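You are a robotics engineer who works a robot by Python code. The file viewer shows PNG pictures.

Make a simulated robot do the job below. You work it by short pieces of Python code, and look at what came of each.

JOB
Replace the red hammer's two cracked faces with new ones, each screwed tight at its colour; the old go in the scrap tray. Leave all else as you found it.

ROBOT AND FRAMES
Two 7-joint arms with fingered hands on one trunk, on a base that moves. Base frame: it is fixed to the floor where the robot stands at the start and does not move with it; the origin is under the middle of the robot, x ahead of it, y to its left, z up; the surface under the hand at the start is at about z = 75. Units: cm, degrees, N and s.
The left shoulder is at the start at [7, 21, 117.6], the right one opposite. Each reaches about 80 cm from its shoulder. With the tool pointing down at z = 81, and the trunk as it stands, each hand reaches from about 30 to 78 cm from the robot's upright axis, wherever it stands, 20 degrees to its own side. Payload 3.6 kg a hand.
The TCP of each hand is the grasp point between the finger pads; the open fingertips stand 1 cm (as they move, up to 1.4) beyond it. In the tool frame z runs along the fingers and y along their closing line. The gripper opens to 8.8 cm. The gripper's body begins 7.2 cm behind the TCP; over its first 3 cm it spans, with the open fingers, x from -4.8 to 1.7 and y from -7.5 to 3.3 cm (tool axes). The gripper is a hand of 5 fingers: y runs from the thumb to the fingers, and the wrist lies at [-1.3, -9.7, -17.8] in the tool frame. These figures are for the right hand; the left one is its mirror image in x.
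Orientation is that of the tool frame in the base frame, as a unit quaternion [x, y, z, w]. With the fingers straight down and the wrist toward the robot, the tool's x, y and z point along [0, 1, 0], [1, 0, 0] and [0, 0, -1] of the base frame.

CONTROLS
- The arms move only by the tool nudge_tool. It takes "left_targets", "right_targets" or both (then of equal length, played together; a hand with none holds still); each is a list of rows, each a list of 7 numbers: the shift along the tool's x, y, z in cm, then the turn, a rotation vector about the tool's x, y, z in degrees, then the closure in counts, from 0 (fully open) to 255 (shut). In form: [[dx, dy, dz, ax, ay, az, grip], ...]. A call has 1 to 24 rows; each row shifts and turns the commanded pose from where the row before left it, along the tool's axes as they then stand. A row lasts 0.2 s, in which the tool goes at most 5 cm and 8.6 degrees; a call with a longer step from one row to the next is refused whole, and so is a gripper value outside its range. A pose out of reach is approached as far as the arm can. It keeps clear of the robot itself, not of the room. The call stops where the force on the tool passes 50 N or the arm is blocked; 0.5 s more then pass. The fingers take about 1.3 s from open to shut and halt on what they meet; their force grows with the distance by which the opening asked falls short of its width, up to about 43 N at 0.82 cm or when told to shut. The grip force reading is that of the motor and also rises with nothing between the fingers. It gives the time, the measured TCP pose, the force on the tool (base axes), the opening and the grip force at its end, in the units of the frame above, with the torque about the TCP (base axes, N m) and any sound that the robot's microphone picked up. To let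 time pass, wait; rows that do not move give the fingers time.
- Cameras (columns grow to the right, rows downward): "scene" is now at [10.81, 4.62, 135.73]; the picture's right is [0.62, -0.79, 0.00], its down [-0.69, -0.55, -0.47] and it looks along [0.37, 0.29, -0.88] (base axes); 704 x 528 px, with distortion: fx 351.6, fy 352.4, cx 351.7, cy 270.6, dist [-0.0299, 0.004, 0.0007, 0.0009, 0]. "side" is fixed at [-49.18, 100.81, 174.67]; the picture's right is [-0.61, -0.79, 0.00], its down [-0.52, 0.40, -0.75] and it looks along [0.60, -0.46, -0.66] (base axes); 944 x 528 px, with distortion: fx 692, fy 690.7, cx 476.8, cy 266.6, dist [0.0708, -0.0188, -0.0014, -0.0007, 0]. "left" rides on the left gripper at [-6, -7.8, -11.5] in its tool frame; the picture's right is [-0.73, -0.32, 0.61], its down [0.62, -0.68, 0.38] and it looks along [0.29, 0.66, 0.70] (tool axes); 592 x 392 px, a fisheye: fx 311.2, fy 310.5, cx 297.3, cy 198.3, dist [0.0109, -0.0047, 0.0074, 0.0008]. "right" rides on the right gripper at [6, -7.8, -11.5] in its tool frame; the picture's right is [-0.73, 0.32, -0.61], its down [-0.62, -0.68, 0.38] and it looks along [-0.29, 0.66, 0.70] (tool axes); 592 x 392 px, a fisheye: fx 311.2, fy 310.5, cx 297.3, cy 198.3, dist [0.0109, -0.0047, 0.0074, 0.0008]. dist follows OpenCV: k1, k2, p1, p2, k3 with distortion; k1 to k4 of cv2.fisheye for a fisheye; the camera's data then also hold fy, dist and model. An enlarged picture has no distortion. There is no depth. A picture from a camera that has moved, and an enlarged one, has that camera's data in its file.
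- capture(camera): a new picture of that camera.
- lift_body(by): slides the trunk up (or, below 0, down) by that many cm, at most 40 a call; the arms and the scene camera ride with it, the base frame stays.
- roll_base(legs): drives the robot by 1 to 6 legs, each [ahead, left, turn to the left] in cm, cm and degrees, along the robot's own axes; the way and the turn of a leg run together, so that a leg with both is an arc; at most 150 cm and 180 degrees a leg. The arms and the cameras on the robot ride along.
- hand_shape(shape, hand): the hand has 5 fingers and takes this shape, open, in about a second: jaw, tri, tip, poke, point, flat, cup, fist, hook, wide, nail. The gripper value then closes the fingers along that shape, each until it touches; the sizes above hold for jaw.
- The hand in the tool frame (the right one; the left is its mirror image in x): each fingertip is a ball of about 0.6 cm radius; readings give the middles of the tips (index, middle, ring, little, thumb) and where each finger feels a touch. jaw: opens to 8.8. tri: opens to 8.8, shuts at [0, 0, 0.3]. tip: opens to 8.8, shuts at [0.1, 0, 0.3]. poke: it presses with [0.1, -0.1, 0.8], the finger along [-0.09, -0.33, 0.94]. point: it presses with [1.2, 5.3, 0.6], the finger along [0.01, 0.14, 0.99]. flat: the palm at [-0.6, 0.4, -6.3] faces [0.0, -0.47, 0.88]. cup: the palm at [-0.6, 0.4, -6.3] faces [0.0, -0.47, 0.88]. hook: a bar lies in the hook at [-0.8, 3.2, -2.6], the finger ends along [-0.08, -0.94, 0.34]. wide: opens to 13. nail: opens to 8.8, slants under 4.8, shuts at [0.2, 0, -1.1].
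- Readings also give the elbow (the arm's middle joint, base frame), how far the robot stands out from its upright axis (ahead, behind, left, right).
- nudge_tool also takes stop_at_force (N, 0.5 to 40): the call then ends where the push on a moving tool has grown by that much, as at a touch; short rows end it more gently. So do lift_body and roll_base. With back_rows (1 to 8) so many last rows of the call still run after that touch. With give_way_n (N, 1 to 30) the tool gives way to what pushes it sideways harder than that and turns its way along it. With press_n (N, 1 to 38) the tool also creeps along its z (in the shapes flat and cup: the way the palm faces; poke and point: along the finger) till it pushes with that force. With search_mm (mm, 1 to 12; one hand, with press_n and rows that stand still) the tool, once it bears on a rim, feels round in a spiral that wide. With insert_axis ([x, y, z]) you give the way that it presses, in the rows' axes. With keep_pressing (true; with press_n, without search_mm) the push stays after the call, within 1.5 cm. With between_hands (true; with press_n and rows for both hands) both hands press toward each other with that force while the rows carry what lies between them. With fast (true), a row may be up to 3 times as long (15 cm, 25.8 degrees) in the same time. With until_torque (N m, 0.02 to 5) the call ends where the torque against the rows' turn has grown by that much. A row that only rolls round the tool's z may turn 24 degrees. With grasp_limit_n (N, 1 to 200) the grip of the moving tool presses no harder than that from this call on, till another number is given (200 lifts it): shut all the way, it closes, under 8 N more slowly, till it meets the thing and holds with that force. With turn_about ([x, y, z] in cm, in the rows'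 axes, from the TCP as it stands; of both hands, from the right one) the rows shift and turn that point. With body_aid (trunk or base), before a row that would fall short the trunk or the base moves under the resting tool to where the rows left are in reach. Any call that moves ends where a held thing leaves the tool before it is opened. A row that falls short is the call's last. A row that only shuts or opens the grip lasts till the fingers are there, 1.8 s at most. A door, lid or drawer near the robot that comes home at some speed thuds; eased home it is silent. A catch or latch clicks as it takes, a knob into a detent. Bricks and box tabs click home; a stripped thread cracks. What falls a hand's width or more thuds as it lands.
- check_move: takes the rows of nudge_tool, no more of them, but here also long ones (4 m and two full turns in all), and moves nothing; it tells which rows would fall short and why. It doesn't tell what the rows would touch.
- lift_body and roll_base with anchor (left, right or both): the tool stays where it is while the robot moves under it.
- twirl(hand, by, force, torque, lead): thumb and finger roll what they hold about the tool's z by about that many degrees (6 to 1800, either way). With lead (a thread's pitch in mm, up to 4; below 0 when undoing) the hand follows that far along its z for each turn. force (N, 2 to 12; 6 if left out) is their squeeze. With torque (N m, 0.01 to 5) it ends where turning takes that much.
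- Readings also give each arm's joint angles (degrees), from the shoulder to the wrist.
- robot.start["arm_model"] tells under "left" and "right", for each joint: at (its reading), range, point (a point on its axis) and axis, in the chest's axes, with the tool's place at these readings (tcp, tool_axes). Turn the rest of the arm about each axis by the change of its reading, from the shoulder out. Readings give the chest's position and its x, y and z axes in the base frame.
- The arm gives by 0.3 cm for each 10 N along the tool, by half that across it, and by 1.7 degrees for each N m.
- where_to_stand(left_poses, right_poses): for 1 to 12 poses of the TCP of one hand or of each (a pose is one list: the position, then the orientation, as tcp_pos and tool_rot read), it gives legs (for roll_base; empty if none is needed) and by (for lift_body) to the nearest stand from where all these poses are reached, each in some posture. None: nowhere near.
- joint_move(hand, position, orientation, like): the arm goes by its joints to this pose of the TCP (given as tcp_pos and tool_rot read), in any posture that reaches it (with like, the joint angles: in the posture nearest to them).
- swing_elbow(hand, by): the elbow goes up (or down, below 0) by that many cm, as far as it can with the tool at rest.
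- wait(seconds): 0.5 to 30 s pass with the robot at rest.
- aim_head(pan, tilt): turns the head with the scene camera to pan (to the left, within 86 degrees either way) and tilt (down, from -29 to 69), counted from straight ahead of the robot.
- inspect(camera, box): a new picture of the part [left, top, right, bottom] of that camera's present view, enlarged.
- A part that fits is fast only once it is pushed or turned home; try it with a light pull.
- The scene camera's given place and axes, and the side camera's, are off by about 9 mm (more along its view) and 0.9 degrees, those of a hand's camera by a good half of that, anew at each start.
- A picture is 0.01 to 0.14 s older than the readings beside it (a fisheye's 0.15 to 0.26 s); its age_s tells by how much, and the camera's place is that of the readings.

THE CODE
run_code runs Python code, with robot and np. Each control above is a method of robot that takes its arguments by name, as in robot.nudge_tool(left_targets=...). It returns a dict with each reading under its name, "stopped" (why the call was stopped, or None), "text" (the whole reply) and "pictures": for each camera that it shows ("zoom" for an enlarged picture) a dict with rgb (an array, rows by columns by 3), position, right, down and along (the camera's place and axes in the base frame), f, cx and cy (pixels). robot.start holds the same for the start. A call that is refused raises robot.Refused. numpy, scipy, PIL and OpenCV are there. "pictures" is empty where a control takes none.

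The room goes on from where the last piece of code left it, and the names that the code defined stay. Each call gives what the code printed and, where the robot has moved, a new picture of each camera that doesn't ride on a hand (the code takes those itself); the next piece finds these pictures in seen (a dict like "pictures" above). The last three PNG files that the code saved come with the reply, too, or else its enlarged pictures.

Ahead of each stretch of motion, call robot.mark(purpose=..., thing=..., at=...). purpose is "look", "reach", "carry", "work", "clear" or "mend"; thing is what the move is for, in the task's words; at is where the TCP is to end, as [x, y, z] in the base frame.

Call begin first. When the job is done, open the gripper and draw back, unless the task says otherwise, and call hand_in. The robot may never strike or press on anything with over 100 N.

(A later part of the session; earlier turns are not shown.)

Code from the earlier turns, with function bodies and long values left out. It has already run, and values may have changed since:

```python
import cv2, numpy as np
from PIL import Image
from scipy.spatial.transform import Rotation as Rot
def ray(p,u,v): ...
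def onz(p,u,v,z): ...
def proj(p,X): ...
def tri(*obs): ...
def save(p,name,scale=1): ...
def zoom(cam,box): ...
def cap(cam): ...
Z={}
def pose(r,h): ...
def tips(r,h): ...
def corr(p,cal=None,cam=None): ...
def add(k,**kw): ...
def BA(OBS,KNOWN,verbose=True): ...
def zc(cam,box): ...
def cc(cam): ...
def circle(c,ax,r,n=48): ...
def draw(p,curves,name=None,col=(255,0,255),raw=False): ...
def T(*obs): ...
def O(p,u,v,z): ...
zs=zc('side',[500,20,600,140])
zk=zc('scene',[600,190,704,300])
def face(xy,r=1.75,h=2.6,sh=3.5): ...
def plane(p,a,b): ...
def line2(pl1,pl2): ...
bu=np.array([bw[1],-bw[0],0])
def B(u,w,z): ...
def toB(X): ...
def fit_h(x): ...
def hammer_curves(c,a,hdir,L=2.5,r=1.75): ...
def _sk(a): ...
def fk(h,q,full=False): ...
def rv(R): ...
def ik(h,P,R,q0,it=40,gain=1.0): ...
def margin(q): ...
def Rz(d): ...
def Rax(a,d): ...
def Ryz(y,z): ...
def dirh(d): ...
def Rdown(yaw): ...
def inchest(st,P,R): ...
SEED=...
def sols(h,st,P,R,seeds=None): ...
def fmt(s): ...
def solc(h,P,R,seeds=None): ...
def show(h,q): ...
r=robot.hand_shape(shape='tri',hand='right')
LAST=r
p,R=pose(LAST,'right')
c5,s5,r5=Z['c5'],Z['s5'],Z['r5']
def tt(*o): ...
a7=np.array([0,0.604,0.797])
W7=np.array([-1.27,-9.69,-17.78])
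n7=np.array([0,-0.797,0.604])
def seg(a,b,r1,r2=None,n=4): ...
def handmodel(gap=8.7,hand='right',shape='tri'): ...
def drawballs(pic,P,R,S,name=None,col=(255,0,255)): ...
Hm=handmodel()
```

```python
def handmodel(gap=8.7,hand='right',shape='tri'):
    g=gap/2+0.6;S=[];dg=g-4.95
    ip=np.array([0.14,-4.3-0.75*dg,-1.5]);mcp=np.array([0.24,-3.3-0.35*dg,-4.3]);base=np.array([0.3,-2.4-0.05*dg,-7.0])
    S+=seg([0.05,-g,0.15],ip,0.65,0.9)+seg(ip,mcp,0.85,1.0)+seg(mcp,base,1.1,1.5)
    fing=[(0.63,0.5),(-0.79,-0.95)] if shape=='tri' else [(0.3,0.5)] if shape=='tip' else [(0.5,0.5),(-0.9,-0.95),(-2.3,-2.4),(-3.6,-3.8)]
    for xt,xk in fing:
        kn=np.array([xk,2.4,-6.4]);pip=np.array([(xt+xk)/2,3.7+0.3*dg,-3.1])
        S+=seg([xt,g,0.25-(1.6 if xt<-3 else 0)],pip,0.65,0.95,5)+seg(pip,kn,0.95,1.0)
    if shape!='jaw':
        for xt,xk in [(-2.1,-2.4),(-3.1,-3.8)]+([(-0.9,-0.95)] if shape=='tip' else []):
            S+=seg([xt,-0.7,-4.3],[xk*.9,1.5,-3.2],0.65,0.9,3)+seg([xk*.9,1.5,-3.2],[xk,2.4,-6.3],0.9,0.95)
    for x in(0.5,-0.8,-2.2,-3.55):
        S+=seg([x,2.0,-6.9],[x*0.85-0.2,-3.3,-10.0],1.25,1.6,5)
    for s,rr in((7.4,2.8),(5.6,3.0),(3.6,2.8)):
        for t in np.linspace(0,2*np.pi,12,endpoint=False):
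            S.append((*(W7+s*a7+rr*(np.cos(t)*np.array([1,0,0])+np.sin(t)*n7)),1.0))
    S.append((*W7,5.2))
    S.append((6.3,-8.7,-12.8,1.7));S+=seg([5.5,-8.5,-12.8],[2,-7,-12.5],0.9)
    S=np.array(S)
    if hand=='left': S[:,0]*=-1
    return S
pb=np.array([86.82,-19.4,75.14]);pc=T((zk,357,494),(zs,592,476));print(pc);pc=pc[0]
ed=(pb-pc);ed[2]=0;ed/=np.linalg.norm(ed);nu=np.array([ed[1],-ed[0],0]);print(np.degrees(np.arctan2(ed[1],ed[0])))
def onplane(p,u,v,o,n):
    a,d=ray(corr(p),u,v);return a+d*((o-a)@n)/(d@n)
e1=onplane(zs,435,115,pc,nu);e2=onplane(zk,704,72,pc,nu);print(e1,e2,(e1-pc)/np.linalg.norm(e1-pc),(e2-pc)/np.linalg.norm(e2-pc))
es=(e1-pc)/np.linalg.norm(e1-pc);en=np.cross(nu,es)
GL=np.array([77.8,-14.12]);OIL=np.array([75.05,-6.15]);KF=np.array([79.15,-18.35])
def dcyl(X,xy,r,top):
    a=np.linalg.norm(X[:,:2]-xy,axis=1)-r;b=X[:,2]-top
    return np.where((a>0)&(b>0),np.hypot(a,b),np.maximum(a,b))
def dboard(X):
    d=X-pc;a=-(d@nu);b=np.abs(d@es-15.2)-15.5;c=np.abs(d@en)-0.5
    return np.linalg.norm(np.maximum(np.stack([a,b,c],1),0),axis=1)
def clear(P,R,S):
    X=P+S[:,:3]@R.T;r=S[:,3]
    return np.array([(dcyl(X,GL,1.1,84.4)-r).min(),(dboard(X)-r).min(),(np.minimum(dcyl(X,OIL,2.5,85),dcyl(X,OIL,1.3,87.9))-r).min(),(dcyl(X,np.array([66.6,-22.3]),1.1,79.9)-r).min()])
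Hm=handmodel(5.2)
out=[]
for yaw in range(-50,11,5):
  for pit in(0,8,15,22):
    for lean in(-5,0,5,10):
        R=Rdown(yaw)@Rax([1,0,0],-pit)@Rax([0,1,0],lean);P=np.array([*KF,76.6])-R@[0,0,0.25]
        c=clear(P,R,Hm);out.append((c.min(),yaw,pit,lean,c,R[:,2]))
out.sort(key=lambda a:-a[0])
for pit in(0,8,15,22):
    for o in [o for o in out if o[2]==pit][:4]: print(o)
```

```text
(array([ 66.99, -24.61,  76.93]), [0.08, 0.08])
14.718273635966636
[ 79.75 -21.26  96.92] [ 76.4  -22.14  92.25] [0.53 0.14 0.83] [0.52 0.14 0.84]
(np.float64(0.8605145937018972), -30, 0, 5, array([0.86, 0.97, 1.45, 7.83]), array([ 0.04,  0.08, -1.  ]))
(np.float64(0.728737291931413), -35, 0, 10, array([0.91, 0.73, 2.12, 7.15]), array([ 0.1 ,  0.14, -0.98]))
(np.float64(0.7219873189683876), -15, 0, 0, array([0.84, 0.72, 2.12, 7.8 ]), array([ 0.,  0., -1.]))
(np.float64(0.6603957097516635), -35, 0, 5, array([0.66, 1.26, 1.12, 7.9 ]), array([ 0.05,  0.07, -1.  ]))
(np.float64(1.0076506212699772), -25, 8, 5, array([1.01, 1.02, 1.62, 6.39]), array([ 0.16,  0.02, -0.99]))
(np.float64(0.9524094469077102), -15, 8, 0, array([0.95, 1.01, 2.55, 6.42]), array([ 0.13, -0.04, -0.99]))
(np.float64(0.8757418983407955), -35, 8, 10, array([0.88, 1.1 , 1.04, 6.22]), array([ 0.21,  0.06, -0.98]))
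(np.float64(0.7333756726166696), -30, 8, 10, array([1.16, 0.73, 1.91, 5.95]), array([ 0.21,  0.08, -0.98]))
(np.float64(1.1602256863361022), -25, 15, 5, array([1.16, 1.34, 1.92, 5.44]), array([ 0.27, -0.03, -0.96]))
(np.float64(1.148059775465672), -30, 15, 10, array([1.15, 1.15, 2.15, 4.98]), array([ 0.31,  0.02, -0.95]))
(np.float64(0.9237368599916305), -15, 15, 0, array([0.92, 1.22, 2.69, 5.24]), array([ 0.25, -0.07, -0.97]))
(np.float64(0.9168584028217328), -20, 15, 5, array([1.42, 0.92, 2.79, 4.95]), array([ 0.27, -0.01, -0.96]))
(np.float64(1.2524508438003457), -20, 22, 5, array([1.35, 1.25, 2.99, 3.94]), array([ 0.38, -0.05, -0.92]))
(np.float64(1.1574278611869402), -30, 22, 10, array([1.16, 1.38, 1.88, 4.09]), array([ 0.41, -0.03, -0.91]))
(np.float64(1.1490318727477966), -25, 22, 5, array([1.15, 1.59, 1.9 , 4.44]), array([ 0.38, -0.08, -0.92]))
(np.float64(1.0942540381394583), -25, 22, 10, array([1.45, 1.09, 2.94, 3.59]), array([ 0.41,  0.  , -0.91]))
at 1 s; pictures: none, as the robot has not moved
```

```python
print(O(zk,357,494,75.4),O(zs,592,476,75.4),O(zk,331,140,75.2),O(zs,324,401,75.2), O(zk,356,497,75.1))
pc=np.array([68.3,-25.3,75.4]);nu=bu.copy()
e1=onplane(zs,435,115,pc,nu);e2=onplane(zk,704,72,pc,nu);print(e1,e2,(e1-pc)/np.linalg.norm(e1-pc),(e2-pc)/np.linalg.norm(e2-pc))
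es=(e1-pc)/np.linalg.norm(e1-pc);en=np.cross(nu,es)
out=[]
for yaw in range(-40,11,5):
  for pit in(0,8,15):
    for lean in(-5,0,3,6,10):
        R=Rdown(yaw)@Rax([1,0,0],-pit)@Rax([0,1,0],lean);P=np.array([*KF,76.6])-R@[0,0,0.25]
        c=clear(P,R,Hm);out.append((c.min(),yaw,pit,lean,c,R[:,2]))
out.sort(key=lambda a:-a[0])
for pit in(0,8,15):
    for o in [o for o in out if o[2]==pit][:4]: print(o)
Rk=Rdown(-15)@Rax([1,0,0],-10)@Rax([0,1,0],2);Pk=np.array([*KF,76.6])-Rk@[0,0,0.25]
for up,back,left in[(0,0,0),(1.5,0,0),(3,0,0),(3.5,1,0),(4,3,0),(4.5,5,0),(5.5,8,0),(7,11,0),(10,14,2),(14,16,4)]:
    P=Pk+[0,0,up]-back*dirh(-15)+left*dirh(75);print(up,back,left,clear(P,Rk,Hm))
for bx,by,hd in[(12,0,0),(15,0,0),(18,0,0),(15,5,0),(18,5,0),(18,10,0)]:
    print(bx,by,toB([bx,by,0]),sols('right',(bx,by,hd,117.6),Pk,Rk,[[90,20,-90,60,-110,70,-100]]))
```

```text
[ 68.54 -25.35  75.4 ] [ 68.68 -26.52  75.4 ] [ 86.71 -19.35  75.2 ] [ 86.83 -19.54  75.2 ] [ 68.66 -25.5   75.1 ]
[ 79.88 -21.38  96.85] [ 76.98 -22.36  91.86] [0.47 0.16 0.87] [0.46 0.16 0.87]
(np.float64(0.8152274279707865), -25, 0, 3, array([0.82, 0.88, 1.48, 7.84]), array([ 0.02,  0.05, -1.  ]))
(np.float64(0.7826097219575141), -15, 0, 0, array([0.84, 0.78, 2.12, 7.8 ]), array([ 0.,  0., -1.]))
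(np.float64(0.778000971324698), -35, 0, 6, array([0.78, 1.  , 1.31, 7.75]), array([ 0.06,  0.09, -0.99]))
(np.float64(0.7170706956766848), 0, 0, -5, array([0.82, 0.72, 3.76, 7.86]), array([ 0.  , -0.09, -1.  ]))
(np.float64(0.9524094469077102), -15, 8, 0, array([0.95, 1.02, 2.55, 6.42]), array([ 0.13, -0.04, -0.99]))
(np.float64(0.9209553537994104), -20, 8, 3, array([1.04, 0.92, 2.15, 6.33]), array([ 0.15,  0.  , -0.99]))
(np.float64(0.889244610263376), -25, 8, 6, array([1.13, 0.89, 1.86, 6.24]), array([ 0.17,  0.04, -0.98]))
(np.float64(0.8757418983407955), -35, 8, 10, array([0.88, 0.88, 1.04, 6.22]), array([ 0.21,  0.06, -0.98]))
(np.float64(1.123951769140141), -20, 15, 3, array([1.12, 1.17, 2.36, 5.25]), array([ 0.26, -0.04, -0.96]))
(np.float64(1.0675416696997673), -25, 15, 6, array([1.28, 1.07, 2.13, 5.28]), array([ 0.28, -0.01, -0.96]))
(np.float64(0.9448249111046696), -30, 15, 6, array([0.94, 1.38, 1.27, 5.68]), array([ 0.28, -0.04, -0.96]))
(np.float64(0.9237368599916305), -15, 15, 0, array([0.92, 1.31, 2.69, 5.24]), array([ 0.25, -0.07, -0.97]))
0 0 0 [1.24 0.8  3.13 5.83]
1.5 0 0 [1.3  0.58 3.46 7.15]
3 0 0 [1.49 0.06 4.14 8.53]
3.5 1 0 [1.94 0.14 4.97 8.01]
4 3 0 [1.77 0.15 6.52 6.84]
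4.5 5 0 [1.27 0.89 7.07 5.98]
5.5 8 0 [2.21 3.09 7.02 5.61]
7 11 0 [4.53 5.82 6.95 6.66]
10 14 2 [7.28 9.62 6.12 9.54]
14 16 4 [10.88 12.91  7.14 13.94]
12 0 [73.37 -9.85  0.  ] [(np.float64(12.5), array([  74.,   25., -114.,   65., -151.,   45.,  -81.]))]
15 0 [74.34 -7.01  0.  ] [(np.float64(8.2), array([  75.,   29., -114.,   75., -156.,   49.,  -76.]))]
18 0 [75.3  -4.17  0.  ] [(np.float64(4.7), array([  75.,   33., -115.,   84., -159.,   54.,  -72.]))]
15 5 [69.6  -5.41  0.  ] [(np.float64(6.3), array([  72.,   36., -109.,   76., -158.,   46.,  -81.]))]
18 5 [70.56 -2.57  0.  ] [(np.float64(2.4), array([  71.,   41., -109.,   85., -162.,   50.,  -78.]))]
18 10 [65.83 -0.97  0.  ] [(np.float64(1.8), array([  66.,   47., -101.,   83., -162.,   45.,  -86.]))]
at 1 s; pictures: none, as the robot has not moved
```

```python
def kp(x):
    up,back,left,yaw,pit,lean=x
    R=Rdown(yaw)@Rax([1,0,0],-pit)@Rax([0,1,0],lean);P=np.array([*KF,76.6])+[0,0,up]-back*dirh(-18)+left*dirh(72)-R@[0,0,0.25]
    return P,R
def clear2(P,R,S):
    X=P+S[:,:3]@R.T;r=S[:,3]
    f=(np.minimum(dcyl(X,KF,1.75,77.6),dcyl(X,KF,0.4,78.4))-r).min();t=(X[:,2]-75-r).min()
    return np.concatenate([clear(P,R,S),[f,t]])
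from scipy.optimize import minimize
Hm=handmodel(5.2)
xg=np.array([0,0,0,-20,11,3.]);print(clear2(*kp(xg),Hm))
WP=[xg]
for back in(0.5,1.5,3,4.5,6,8):
    prev=WP[-1]
    def cost(v):
        x=np.array([v[0],back,*v[1:]]);c=clear2(*kp(x),Hm);m=clear2(*kp((x+prev)/2),Hm)
        c=np.minimum(c,m)*[1,1,1,1,2.4,2.5]
        return np.log(np.exp(-4*np.minimum(c,2.0)).sum())/4+0.001*((x-prev)[3:]**2).sum()+0.01*((x-prev)[:3]**2).sum()
    best=min((minimize(cost,prev[[0,2,3,4,5]]+[du,0,0,0,0],method='Nelder-Mead',options=dict(maxiter=500,initial_simplex=None)) for du in(0.1,1.5)),key=lambda s:s.fun)
    v=best.x;x=np.array([v[0],back,*v[1:]]);WP.append(x);print(x,clear2(*kp(x),Hm))
```

```text
[1.11 1.1  2.41 5.86 0.63 0.44]
[  0.95   0.5    0.   -20.48  14.76   1.41] [1.16 1.19 2.8  6.3  0.55 1.18]
[  3.59   1.5    0.43 -21.94  22.2   -2.54] [1.46 1.43 3.63 7.93 2.51 3.42]
[  6.45   3.     0.2  -27.26  25.38  -6.89] [2.02 2.34 4.5  8.11 5.25 6.11]
[  6.63   4.5   -0.35 -27.53  25.35  -6.83] [2.07 2.75 5.67 7.04 5.58 6.29]
[  6.63   6.    -0.35 -27.53  25.35  -6.83] [2.08 3.75 5.98 6.59 6.02 6.29]
[  6.63   8.    -0.35 -27.53  25.35  -6.83] [2.78 4.5  6.71 6.39 7.01 6.29]
at 1 s; pictures: none, as the robot has not moved
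```

```python
from scipy.spatial.transform import Slerp
from scipy.interpolate import PchipInterpolator
def G(gap): return float(np.clip(255*(1-gap/8.75),0,255))
GRIP={'left':0.,'right':0.}
def dense(P0,R0,wps,v=3.5,w=7.5):
    Ps=[np.array(P0,float)]+[np.array(a[0],float) for a in wps];Rs=[R0]+[a[1] for a in wps]
    d=[max(np.linalg.norm(Ps[i+1]-Ps[i])/v,np.degrees(np.linalg.norm(rv(Rs[i+1]@Rs[i].T)))/w,1e-3) for i in range(len(wps))]
    s=np.concatenate([[0],np.cumsum(d)]);Q=[Rot.from_matrix(r).as_quat() for r in Rs]
    for i in range(1,len(Q)):
        if Q[i]@Q[i-1]<0: Q[i]=-Q[i]
    t=np.linspace(0,s[-1],400)
    if len(wps)==1:
        return Ps[0]+(Ps[1]-Ps[0])*(t/s[-1])[:,None],Slerp([0,s[-1]],Rot.from_quat(Q))(t)
    return PchipInterpolator(s,Ps)(t),Rot.from_quat(PchipInterpolator(s,Q)(t))
def sample(P0,R0,wps,v=3.5,w=7.5,n=None,ramp=1.5):
    P,R=dense(P0,R0,wps,v,w)
    c=np.concatenate([[0],np.cumsum(np.maximum(np.linalg.norm(np.diff(P,axis=0),axis=1)/v,np.degrees((R[1:]*R[:-1].inv()).magnitude())/w)+1e-9)])
    if n is None: n=max(1,int(np.ceil(c[-1]+min(ramp,c[-1]))))
    tt=(np.arange(n)+.5);sp=np.minimum(1,np.minimum(tt,n-tt)/ramp);u=np.cumsum(sp)/sp.sum()*c[-1]
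    idx=np.interp(u,c,np.arange(len(c)));sl=Slerp(np.arange(len(c)),R)
    return [(np.array([np.interp(i,np.arange(len(c)),P[:,k]) for k in range(3)]),sl(min(i,len(c)-1)).as_matrix()) for i in idx]
def torows(P0,R0,poses,g0,g1=None,gspan=(0,1)):
    rows=[];g1=g0 if g1 is None else g1;n=len(poses)
    for i,(P,R) in enumerate(poses):
        f=np.clip(((i+1)/n-gspan[0])/(gspan[1]-gspan[0]),0,1)
        rows.append([*map(float,R0.T@(P-P0)),*map(float,np.degrees(rv(R0.T@R))),float(g0+(g1-g0)*f)]);P0,R0=P,R
    return rows
def plan(h,wps,grip=None,gspan=(0,1),**k):
    P0,R0=pose(LAST,h);ps=sample(P0,R0,wps,**k);return torows(P0,R0,ps,GRIP[h],grip,gspan),ps
def brief(r,hs=('left','right')):
    print('t',r['time'],'stopped:',r['stopped'])
    for h in hs:
        print(' ',h,r[h+'_tcp_pos'],'F',r[h+'_force'],'T',r[h+'_ft_torque'],'gap',r[h+'_finger_gap'],'gf',r[h+'_finger_force'],'q',r[h+'_joint angles'],'el',r[h+'_elbow'])
    known=('time','left_tcp','right_tcp','left_tool','right_tool','left_force:','right_force:','left_ft','right_ft','left_finger_','right_finger_','left_fingertips','right_fingertips','left_shape','right_shape','left_joint','right_joint','left_elbow','right_elbow','trunk travel','stands out','chest','head pan')
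    for l in r['text'].split('\n'):
        if not l.startswith(known): print('   >',l)
def do(r,hs=('left','right')):
    global LAST
    LAST=r;brief(r,hs);return r
def nud(left=None,right=None,**k):
    n=len(left or right)
    for i in range(0,n,24):
        a={}
        if left: a['left_targets']=left[i:i+24];GRIP['left']=a['left_targets'][-1][6]
        if right: a['right_targets']=right[i:i+24];GRIP['right']=a['right_targets'][-1][6]
        r=do(robot.nudge_tool(**a,**k),[h for h,x in(('left',left),('right',right)) if x])
        if r['stopped']: break
    return r
def chk(left=None,right=None):
    a={}
    if left: a['left_targets']=left[:24]
    if right: a['right_targets']=right[:24]
    print(robot.check_move(**a)['text'])
for bx,by,hd in[(12,0,0),(10,-3,0),(11,-5,0),(12,-3,0)]:
    print(bx,by,[sols('right',(bx,by,hd,117.6),*kp(x),[[90,20,-90,60,-110,70,-100]]) for x in (WP[0],WP[4])])
```

```text
12 0 [[(np.float64(12.5), array([  75.,   23., -116.,   65., -152.,   48.,  -74.]))], [(np.float64(5.9), array([  93.,   12., -141.,   84., -144.,   75.,  -49.]))]]
10 -3 [[(np.float64(17.3), array([  75.,   16., -117.,   55., -147.,   46.,  -76.]))], [(np.float64(7.0), array([  90.,    7., -138.,   75., -141.,   74.,  -54.]))]]
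11 -5 [[(np.float64(16.8), array([  75.,   15., -118.,   58., -147.,   49.,  -74.]))], [(np.float64(5.8), array([  91.,    4., -140.,   76., -138.,   75.,  -51.]))]]
12 -3 [[(np.float64(14.2), array([  76.,   19., -118.,   63., -150.,   49.,  -72.]))], [(np.float64(5.4), array([  93.,    7., -141.,   81., -140.,   76.,  -49.]))]]
at 1 s; pictures: none, as the robot has not moved
```

```python
robot.mark(purpose='reach',thing='new black face',at=[79.15,-18.35,76.8])
do(robot.roll_base(legs=[[10,-3,0]]))
do(robot.aim_head(pan=-12,tilt=45))
print(LAST['chest position'],LAST['chest axes'])
Z['c6']=cc('scene');Z['r6']=cc('right');save(Z['r6'],'a.png',1.6)
```

```text
t 3.0 stopped: None
  left [37.18, 59.21, 87.85] F [0.2, 0.1, -0.3] T [-0.01, -0.01, 0.01] gap 8.74 gf 0.1 q [-46.4, 47.4, 61.0, 93.7, 83.4, -66.4, -36.4] el [4.46, 42.14, 103.61]
  right [66.94, -2.55, 106.85] F [-1.4, 0.6, -0.1] T [-0.03, 0.0, -0.03] gap 8.62 gf 0.1 q [102.6, 18.7, -93.1, 93.2, -113.9, 80.9, -102.9] el [46.32, -31.37, 123.88]
   > robot x, y, heading: [10.25, -2.79, -0.3]
t 4.6 stopped: None
  left [37.16, 59.19, 87.87] F [-0.5, -0.6, 0.5] T [-0.01, 0.03, -0.03] gap 8.74 gf 0.1 q [-46.4, 47.3, 61.1, 93.8, 83.4, -66.4, -36.4] el [4.46, 42.14, 103.61]
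  right [66.91, -2.55, 106.86] F [0.1, -0.2, -0.1] T [0.0, -0.02, -0.01] gap 8.62 gf 0.0 q [102.6, 18.7, -93.1, 93.2, -113.9, 80.9, -102.9] el [46.26, -31.33, 124.26]
   > robot x, y, heading: [10.25, -2.79, -0.3]
[10.32, -2.9, 117.63] [[1.0, -0.0019, -0.0018], [0.0019, 1.0, -0.0017], [0.0018, 0.0017, 1.0]]
at 5 s; pictures: scene, side, a.png
```

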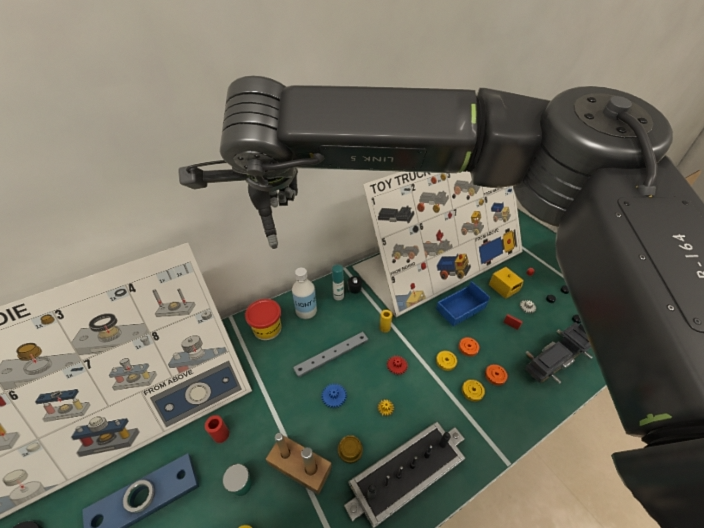

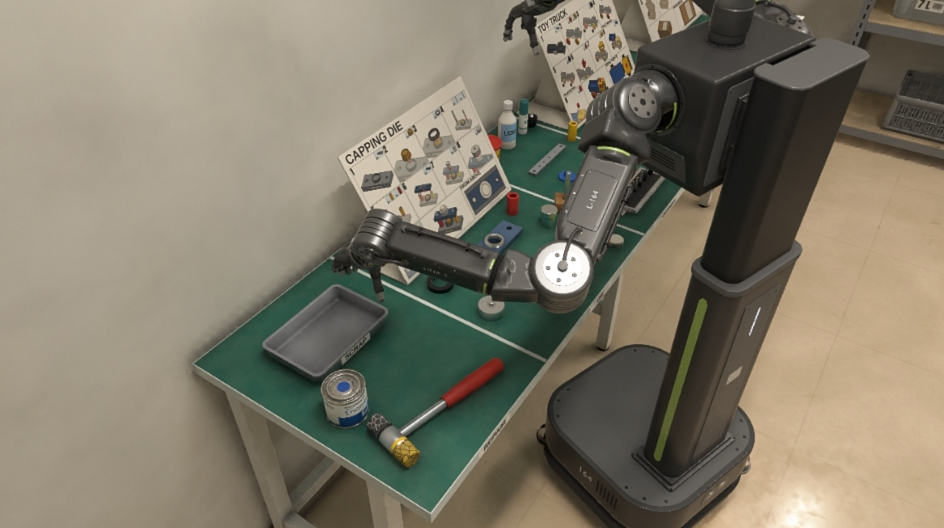

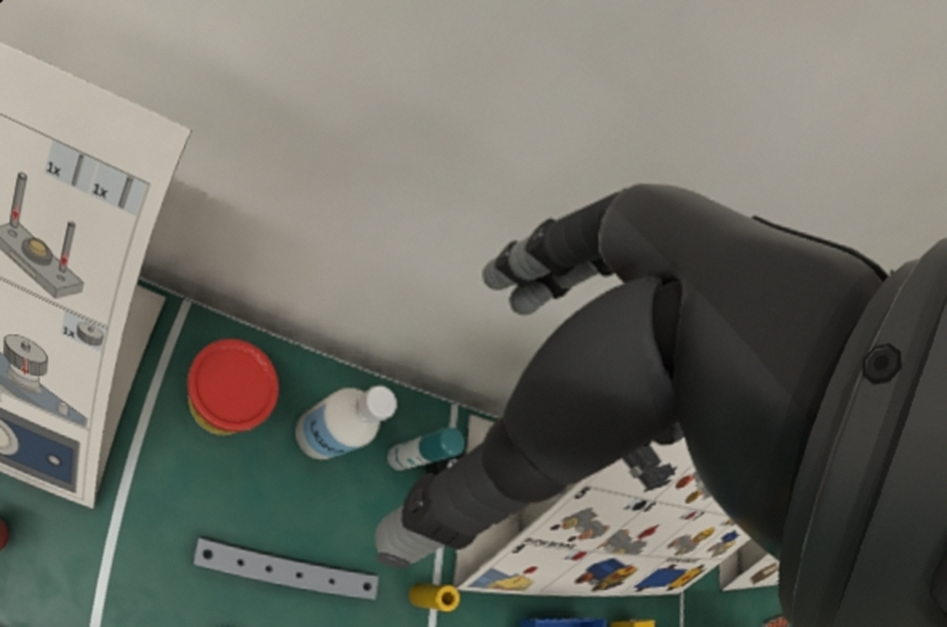

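```python
def cylc(xy,r,z0,z1): return [circle([*xy,z0],[0,0,1],r),circle([*xy,z1],[0,0,1],r)]
def kscene(): return face(KF)+cylc(GL,1.1,75,84.4)+[np.array([pc,pc+es*30.3])]
Z['c7']=zc('scene',[250,170,440,335]);Z['r7']=zc('right',[110,220,370,392])
draw(Z['c7'],kscene(),'a.png');draw(Z['r7'],kscene(),'b.png')
zs2=zc('side',[495,0,615,140]);im=drawballs(zs2,*pose(LAST,'right'),handmodel()[[0,12,21]]);draw(dict(zs2,rgb=im),kscene(),'c.png');
```

```text
at 5 s; pictures: a.png, b.png, c.png
```

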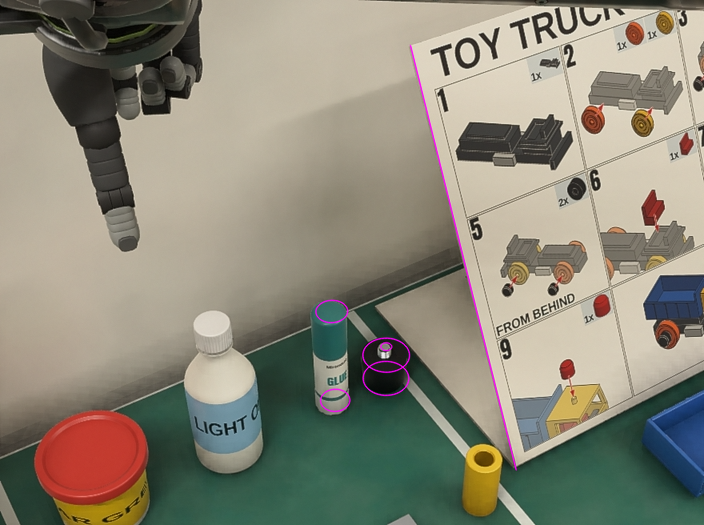

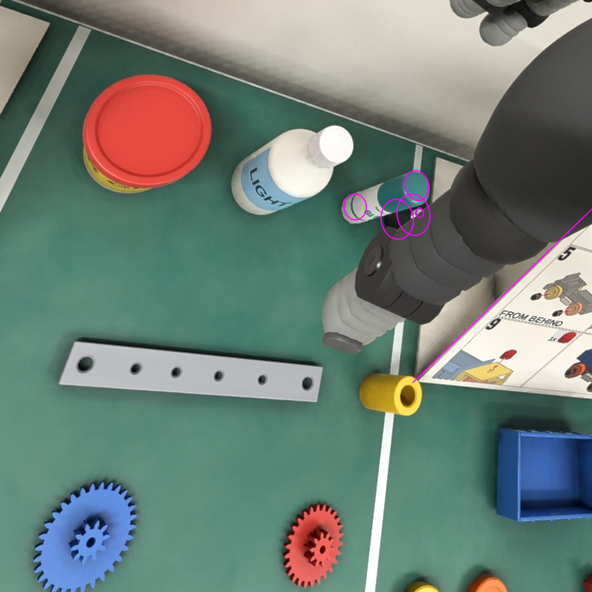

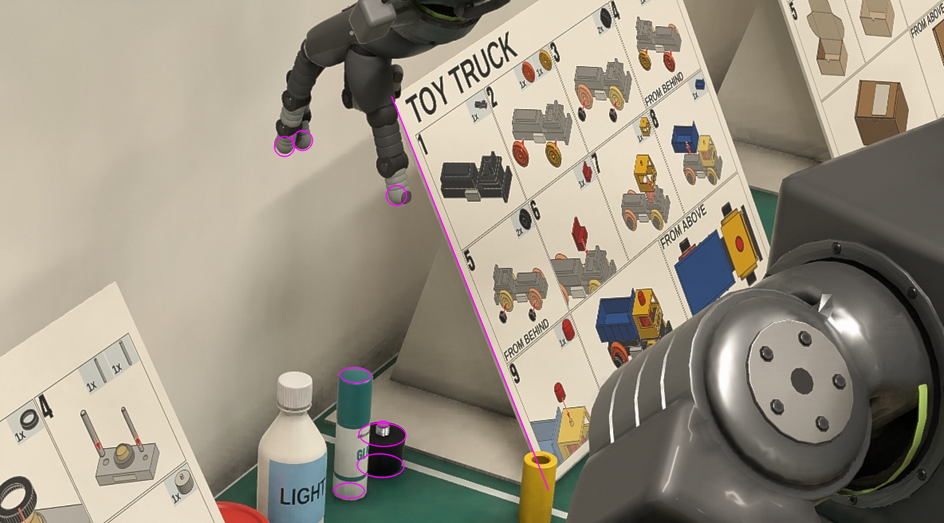

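```python
GL=np.array([77.68,-14.08])
def clear(P,R,S):
    X=P+S[:,:3]@R.T;r=S[:,3]
    return np.array([(dcyl(X,GL,1.2,84.4)-r).min(),(dboard(X)-r).min(),(np.minimum(dcyl(X,OIL,2.5,85),dcyl(X,OIL,1.3,87.9))-r).min(),(dcyl(X,np.array([66.6,-22.3]),1.1,79.9)-r).min()])
KW=[[0,0,0,-20,11,3],[1.2,0.45,0,-20.5,15,1.4],[3.6,1.4,0.35,-22,21,-2.3],[6.0,3,0.2,-26,23,-6],[6.8,6.5,0,-26,22,-5],[14,12,3,-18,14,-3]]
wps=[kp(KW[5]),kp(KW[4]),kp(KW[3])]
rows,ps=plan('right',wps,grip=G(5.2),gspan=(0,0.6),v=2.8,w=6)
print(len(rows),np.min([clear2(P,R,handmodel(5.5)) for P,R in ps],0))
chk(right=rows)
ps2=sample(*kp(KW[3]),[kp(KW[2]),kp(KW[1]),kp(KW[0])],v=1,w=3)
print(len(ps2),np.min([clear2(P,R,handmodel(5.2)) for P,R in ps2],0))
```

```text
13 [1.61 2.14 4.59 6.83 4.8  5.73]
every row is in reach
right fingertips at the last pose, as now bent (base frame): [[80.6, -18.7, 84.6], [80.1, -20.0, 84.7], [73.3, -17.6, 87.1], [72.6, -18.3, 87.8], [72.1, -15.3, 80.9]]
9 [0.98 1.07 2.41 5.86 0.63 0.44]
at 5 s; pictures: scene, side
```

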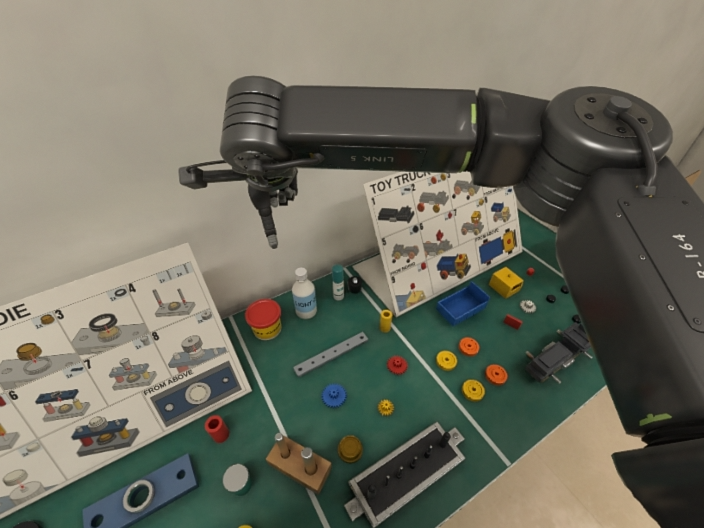

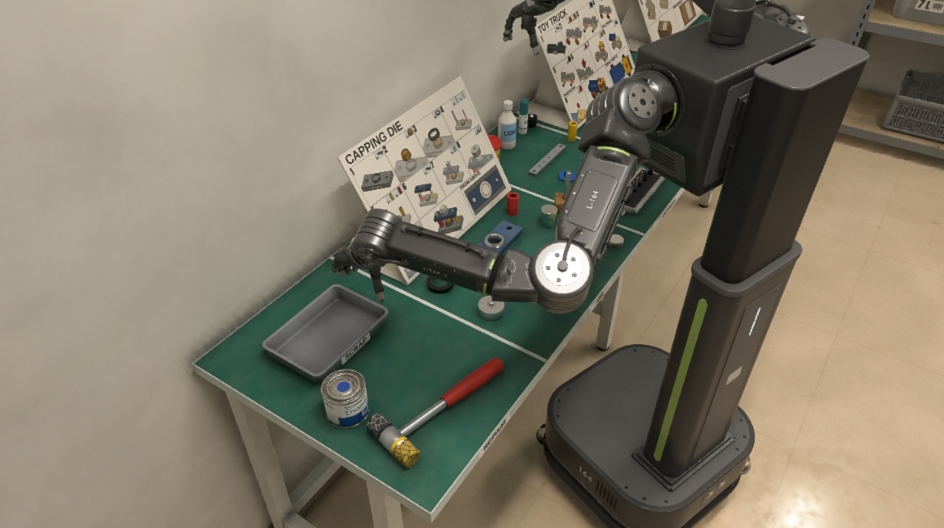

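```python
robot.mark(purpose='reach',thing='new black face',at=[79.15,-18.35,76.8])
nud(right=rows)
print(kp(KW[3])[0],LAST['right_fingertips'],np.degrees(rv(pose(LAST,'right')[1]@kp(KW[3])[1].T)))
Z['r8']=zc('right',[150,100,420,392]);draw(Z['r8'],kscene(),'a.png')
Z['s8']=zc('side',[495,40,615,140]);draw(Z['s8'],kscene(),'b.png')
Z['c8']=zc('scene',[270,200,430,330]);draw(Z['c8'],kscene(),'c.png');
```

```text
t 8.4 stopped: None
  right [76.22, -17.13, 83.07] F [0.5, 0.3, 0.2] T [-0.03, -0.05, 0.01] gap 5.2 gf 0.0 q [87.1, 9.5, -132.2, 70.7, -143.9, 69.8, -59.5] el [47.49, -27.21, 114.16]
   > right joints allow a turn about the tool's z of: [50.0, -70.0]
   > robot x, y, heading: [10.25, -2.79, -0.3]
[ 76.28 -17.17  82.83] [[0.73, 3.19, 0.34], [-0.73, 3.17, 0.25], [-2.12, -0.65, -4.62], [-3.09, -0.74, -5.19], [0.02, -3.31, 0.35]] [0.18 0.12 0.07]
at 8 s; pictures: scene, side, a.png, b.png, c.png
```

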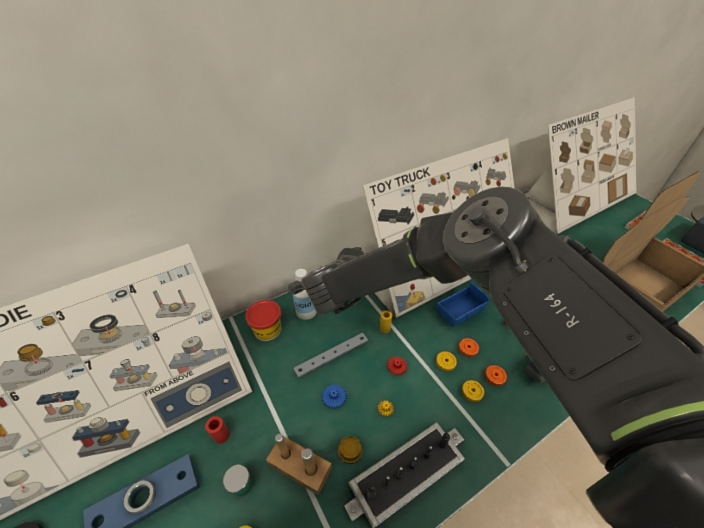

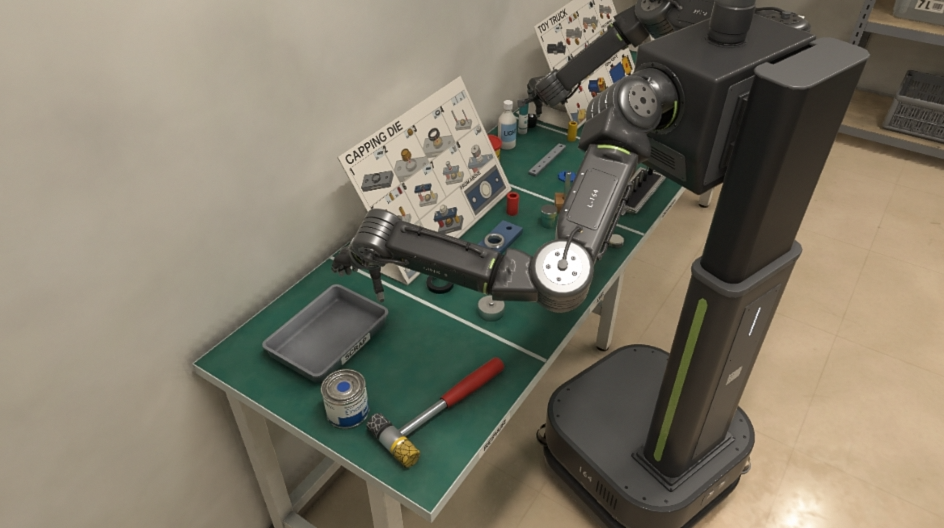

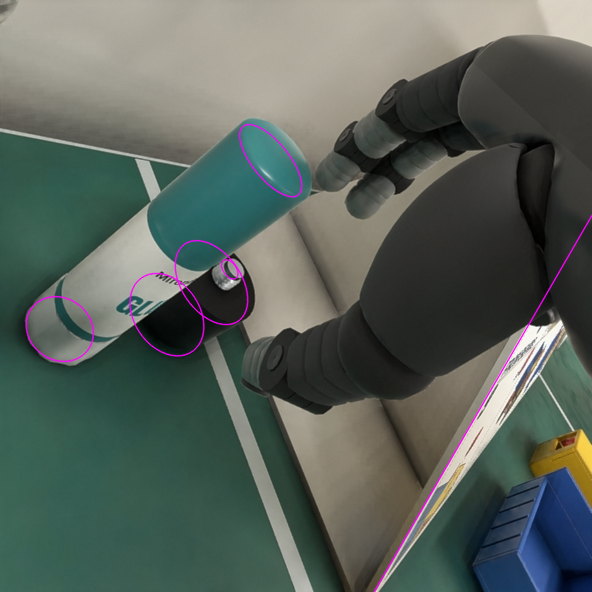

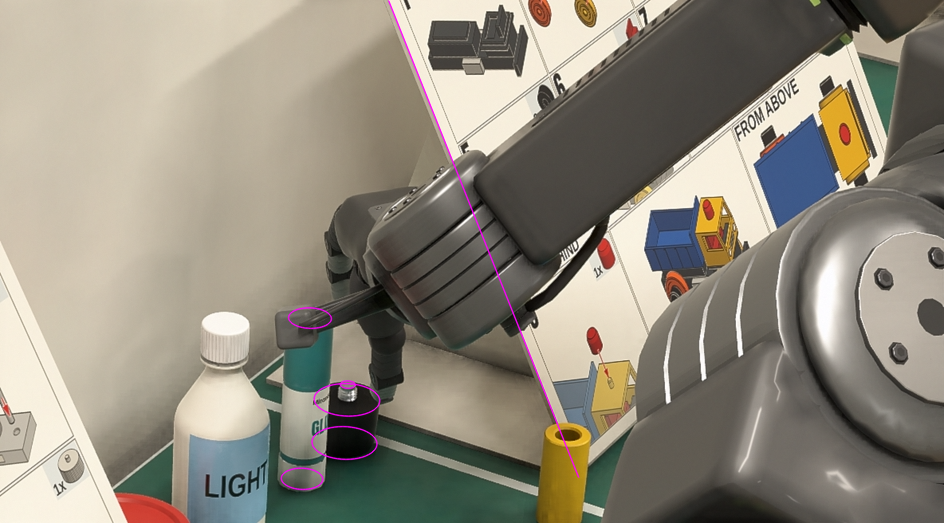

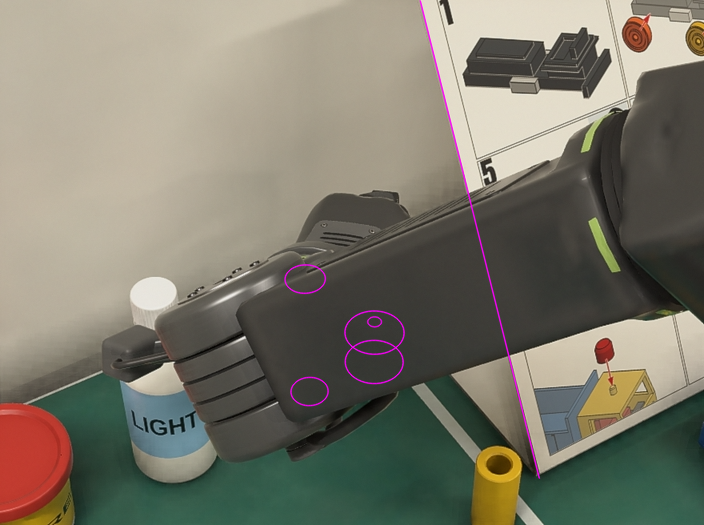

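```python
KF=np.array([79.2,-18.38])
robot.mark(purpose='reach',thing='new black face',at=[79.15,-18.35,76.8])
rows,ps=plan('right',[kp(KW[2]),kp(KW[1]),kp(KW[0])],v=1.1,w=3.5)
print(len(rows),np.min([clear2(P,R,handmodel(5.2)) for P,R in ps],0))
r=nud(right=rows,stop_at_force=4)
print(kp(KW[0])[0],tips(LAST,'right'))
Z['r9']=zc('right',[150,100,420,392]);draw(Z['r9'],kscene(),'a.png')
Z['s9']=zc('side',[495,60,595,140]);draw(Z['s9'],kscene(),'b.png');
```

```text
9 [0.98 1.06 2.39 5.86 0.63 0.44]
t 11.9 stopped: None
  right [79.1, -18.48, 76.74] F [-0.7, 0.4, -0.2] T [0.02, -0.02, 0.03] gap 5.2 gf 0.1 q [77.8, 14.1, -125.1, 55.4, -143.8, 43.7, -70.9] el [46.4, -29.41, 109.62]
   > right joints allow a turn about the tool's z of: [40.0, -80.0]
   > robot x, y, heading: [10.25, -2.79, -0.3]
[ 79.15 -18.38  76.85] [[ 82.35 -18.88  77.07]
 [ 81.82 -20.25  77.08]
 [ 76.86 -20.15  81.03]
 [ 76.33 -21.02  81.52]
 [ 76.13 -17.35  75.75]]
at 12 s; pictures: scene, side, a.png, b.png
```

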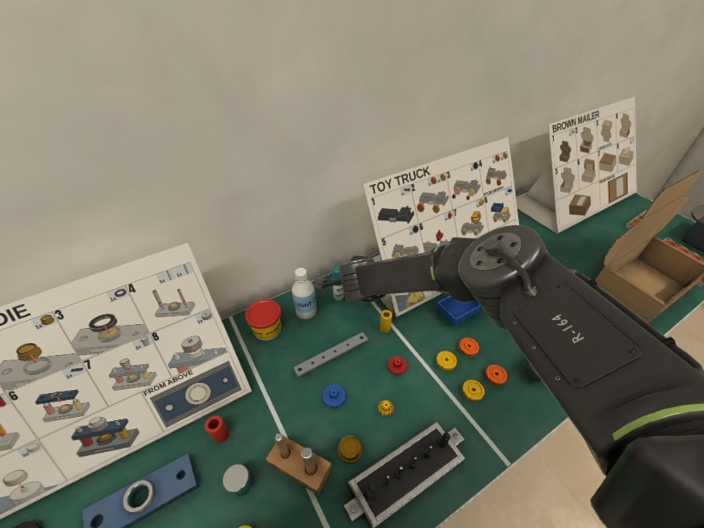

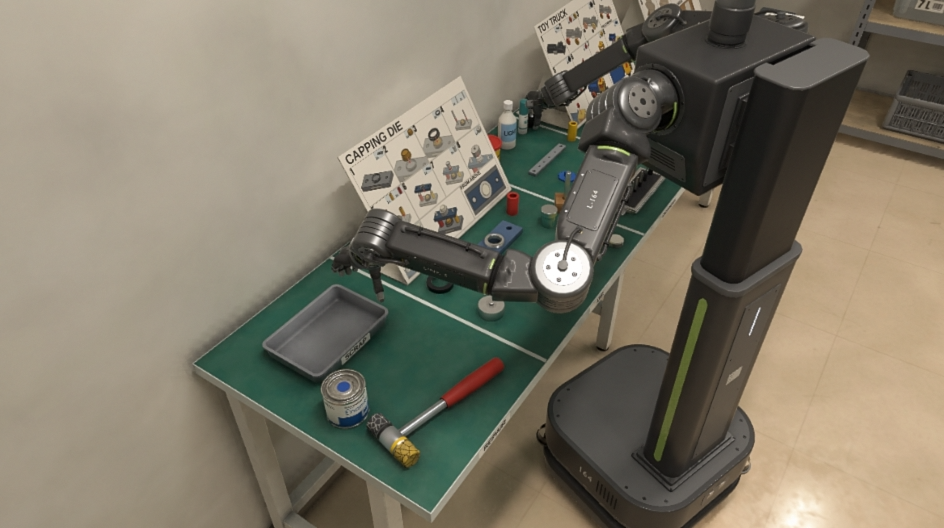

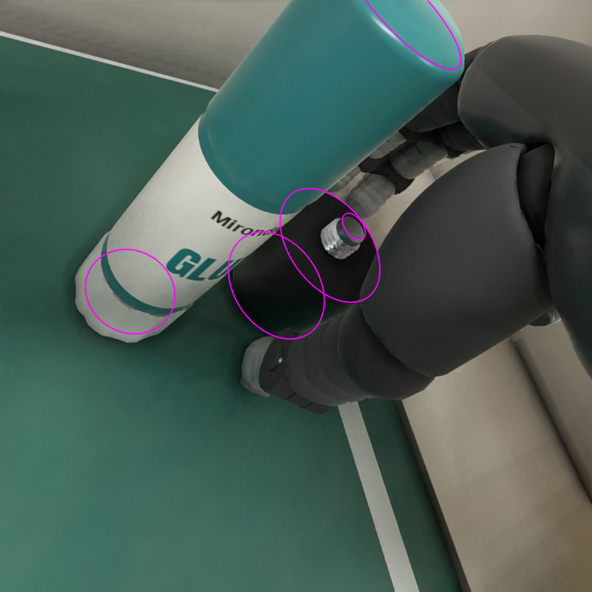

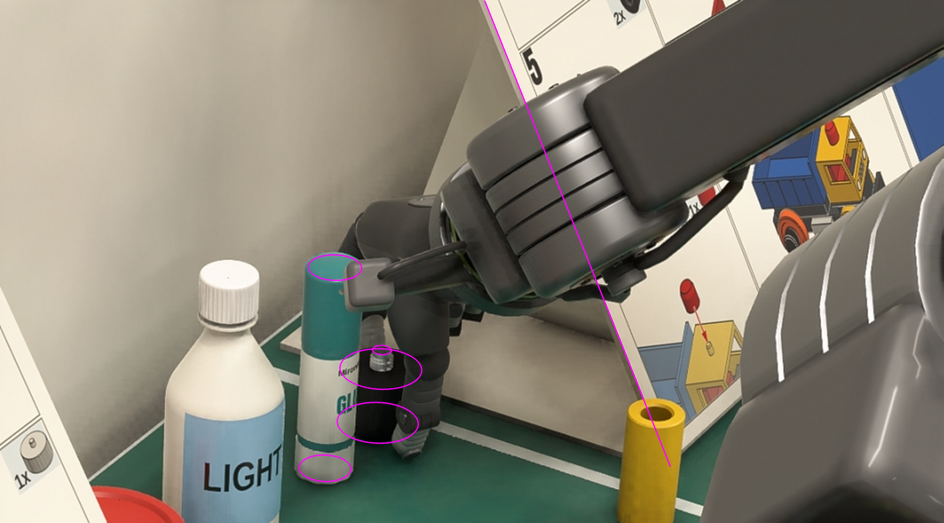

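```python
r=nud(right=[[0,0,0,0,0,0,255]],grasp_limit_n=12)
print(r['right_fingertips'],tips(r,'right'))
Z['r10']=zc('right',[150,100,420,392]);draw(Z['r10'],kscene(),'a.png')
P,R=pose(r,'right');fb=np.array([[*(R.T@(np.array([*KF,z])-P)),1.8] for z in(75.8,76.8)])
Hk=np.vstack([handmodel(3.4),fb])
WP=[np.array(KW[0],float)]
for back in(0.5,1.5,3,4.5,6,8):
    prev=WP[-1]
    def cost(v):
        x=np.array([v[0],back,*v[1:]]);c=np.minimum(clear(*kp(x),Hk),clear(*kp((x+prev)/2),Hk))
        return np.log(np.exp(-4*np.minimum(c,2.0)).sum())/4+0.002*((x-prev)[3:]**2).sum()+0.01*((x-prev)[:3]**2).sum()+max(0,0.8+0.4*back-x[0])
    v=minimize(cost,prev[[0,2,3,4,5]]+[0.7,0.1,0,0,0],method='Nelder-Mead',options=dict(maxiter=600)).x
    x=np.array([v[0],back,*v[1:]]);WP.append(x);print(x,clear(*kp(x),Hk))
```

```text
t 13.5 stopped: None
  right [79.11, -18.49, 76.71] F [0.2, -0.4, 0.4] T [-0.03, -0.04, -0.01] gap 2.65 gf 10.9 q [77.8, 14.1, -125.1, 55.4, -143.8, 43.7, -70.9] el [46.4, -29.39, 109.69]
   > left_mean force: [0.09, -0.25, 0.02]
   > right_mean force: [0.11, -0.14, 0.29]
   > right_touch: [[0.74, 1.51, 0.3], [-0.62, 1.28, 0.16], -, -, [0.12, -1.8, 0.41]]
   > right joints allow a turn about the tool's z of: [40.0, -80.0]
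   > robot x, y, heading: [10.25, -2.79, -0.3]
[[0.69, 1.86, 0.32], [-0.65, 1.64, 0.26], [-2.17, -0.65, -4.86], [-3.05, -0.68, -5.45], [0.0, -2.15, 0.14]] [[ 81.12 -18.48  76.8 ]
 [ 80.45 -19.66  76.75]
 [ 76.8  -20.21  81.23]
 [ 76.36 -21.01  81.76]
 [ 77.16 -17.76  76.15]]
[  1.     0.5    0.06 -19.24  14.19   2.11] [1.11 1.01 3.07 6.25]
[  1.4    1.5   -0.35 -23.34  18.1    1.88] [1.03 0.91 3.38 6.21]
[  2.     3.    -0.56 -24.78  20.24  -4.47] [1.02 1.31 3.51 5.87]
[  2.6    4.5   -1.4  -26.91  23.78  -5.99] [2.06 1.79 4.76 4.73]
[  3.2    6.    -1.37 -26.9   23.77  -5.99] [2.5  2.63 6.33 4.61]
[  4.     8.    -1.42 -26.83  23.72  -5.77] [3.62 4.   7.22 3.95]
at 14 s; pictures: scene, side, a.png
```

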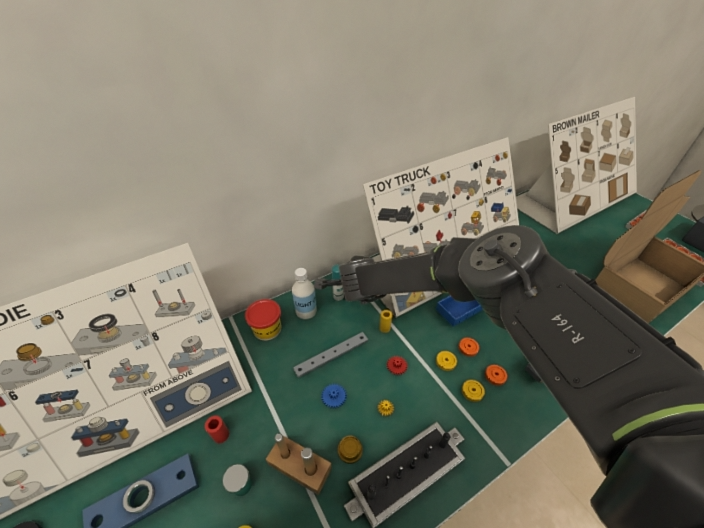

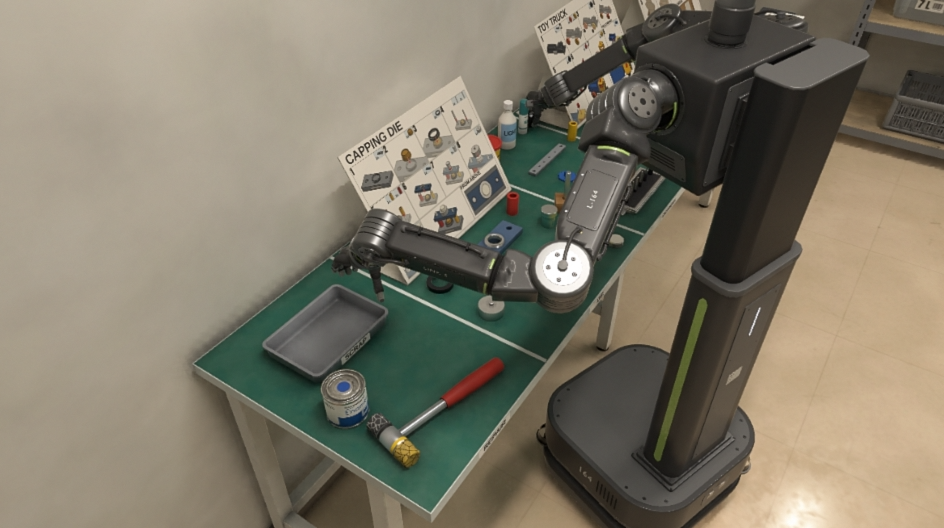

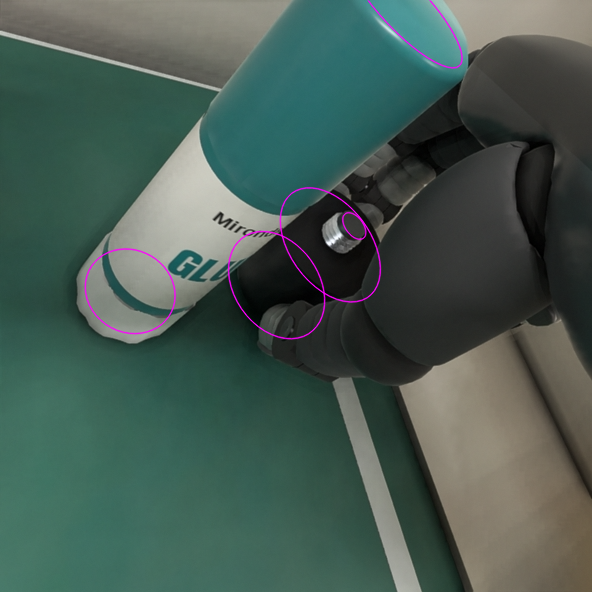

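```python
PKg,RKg=pose(LAST,'right')   # pose at the grasp, face standing on the bench
def chest(r=None):
    r=r or LAST;return np.array(r['chest position']),np.array(r['chest axes']).T
def fromchest(P): c,Rc=chest();return c+Rc@np.array(P,float)
ex=[[1.1,0.4,0.05,-20,14,2],[1.7,1.5,-0.3,-22,17,0.5],[2.4,3,-0.6,-24,20,-3.5],[3.6,5.5,-1.2,-25,21,-4],[6.5,10,-0.8,-22,18,-3]]
P0_,R0_=pose(LAST,'right');off=P0_-kp(KW[0])[0]
ps1=sample(P0_,R0_,[(kp(x)[0]+off,kp(x)[1]) for x in ex]+[(np.array([60,-16,91.]),Rdown(0)@Rax([1,0,0],-11)),(np.array([55,-16,94.]),Rdown(15)@Rax([1,0,0],-11))],v=1.9,w=4,n=24,ramp=3)
print(np.array([clear(P,R,Hk) for P,R in ps1[:12]]).T)
rr=torows(P0_,R0_,ps1,255)
Pl,Rl=pose(LAST,'left')
psl=sample(Pl,Rl,[(np.array([41,48,97.]),Rdown(-15)),(np.array([50,31,102.]),Rdown(-45))],n=16)
rl=[[0,0,0,0,0,0,0]]*8+torows(Pl,Rl,psl,0)
print(np.abs(np.array(rl)).max(0),np.abs(np.array(rr)).max(0))
chk(left=rl,right=rr)
```

```text
[[1.05 1.1  1.14 1.09 1.11 1.61 2.31 2.84 3.37 4.18 5.33 6.53]
 [1.04 0.92 0.84 0.75 0.92 1.39 2.02 2.87 4.07 5.28 5.94 6.57]
 [2.5  2.78 3.31 3.59 3.73 4.99 6.51 7.13 6.89 6.89 7.46 8.16]
 [5.82 6.2  6.42 6.55 6.08 5.32 4.95 4.64 4.39 4.4  4.42 4.79]]
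[1.78 2.25 1.69 0.01 0.05 3.96 0.  ] [  0.57   1.08   1.34   2.26   2.86   3.35 255.  ]
every row is in reach
left fingertips at the last pose, as now bent (base frame): [[53.1, 27.1, 101.8], [54.2, 28.0, 101.7], [55.2, 29.0, 102.0], [55.9, 30.0, 103.6], [46.5, 34.4, 101.9]]
right fingertips at the last pose, as now bent (base frame): [[56.7, -15.0, 94.2], [56.9, -16.4, 94.1], [54.1, -18.6, 98.8], [54.2, -19.5, 99.3], [53.0, -16.7, 93.5]]
at 14 s; pictures: scene, side
```

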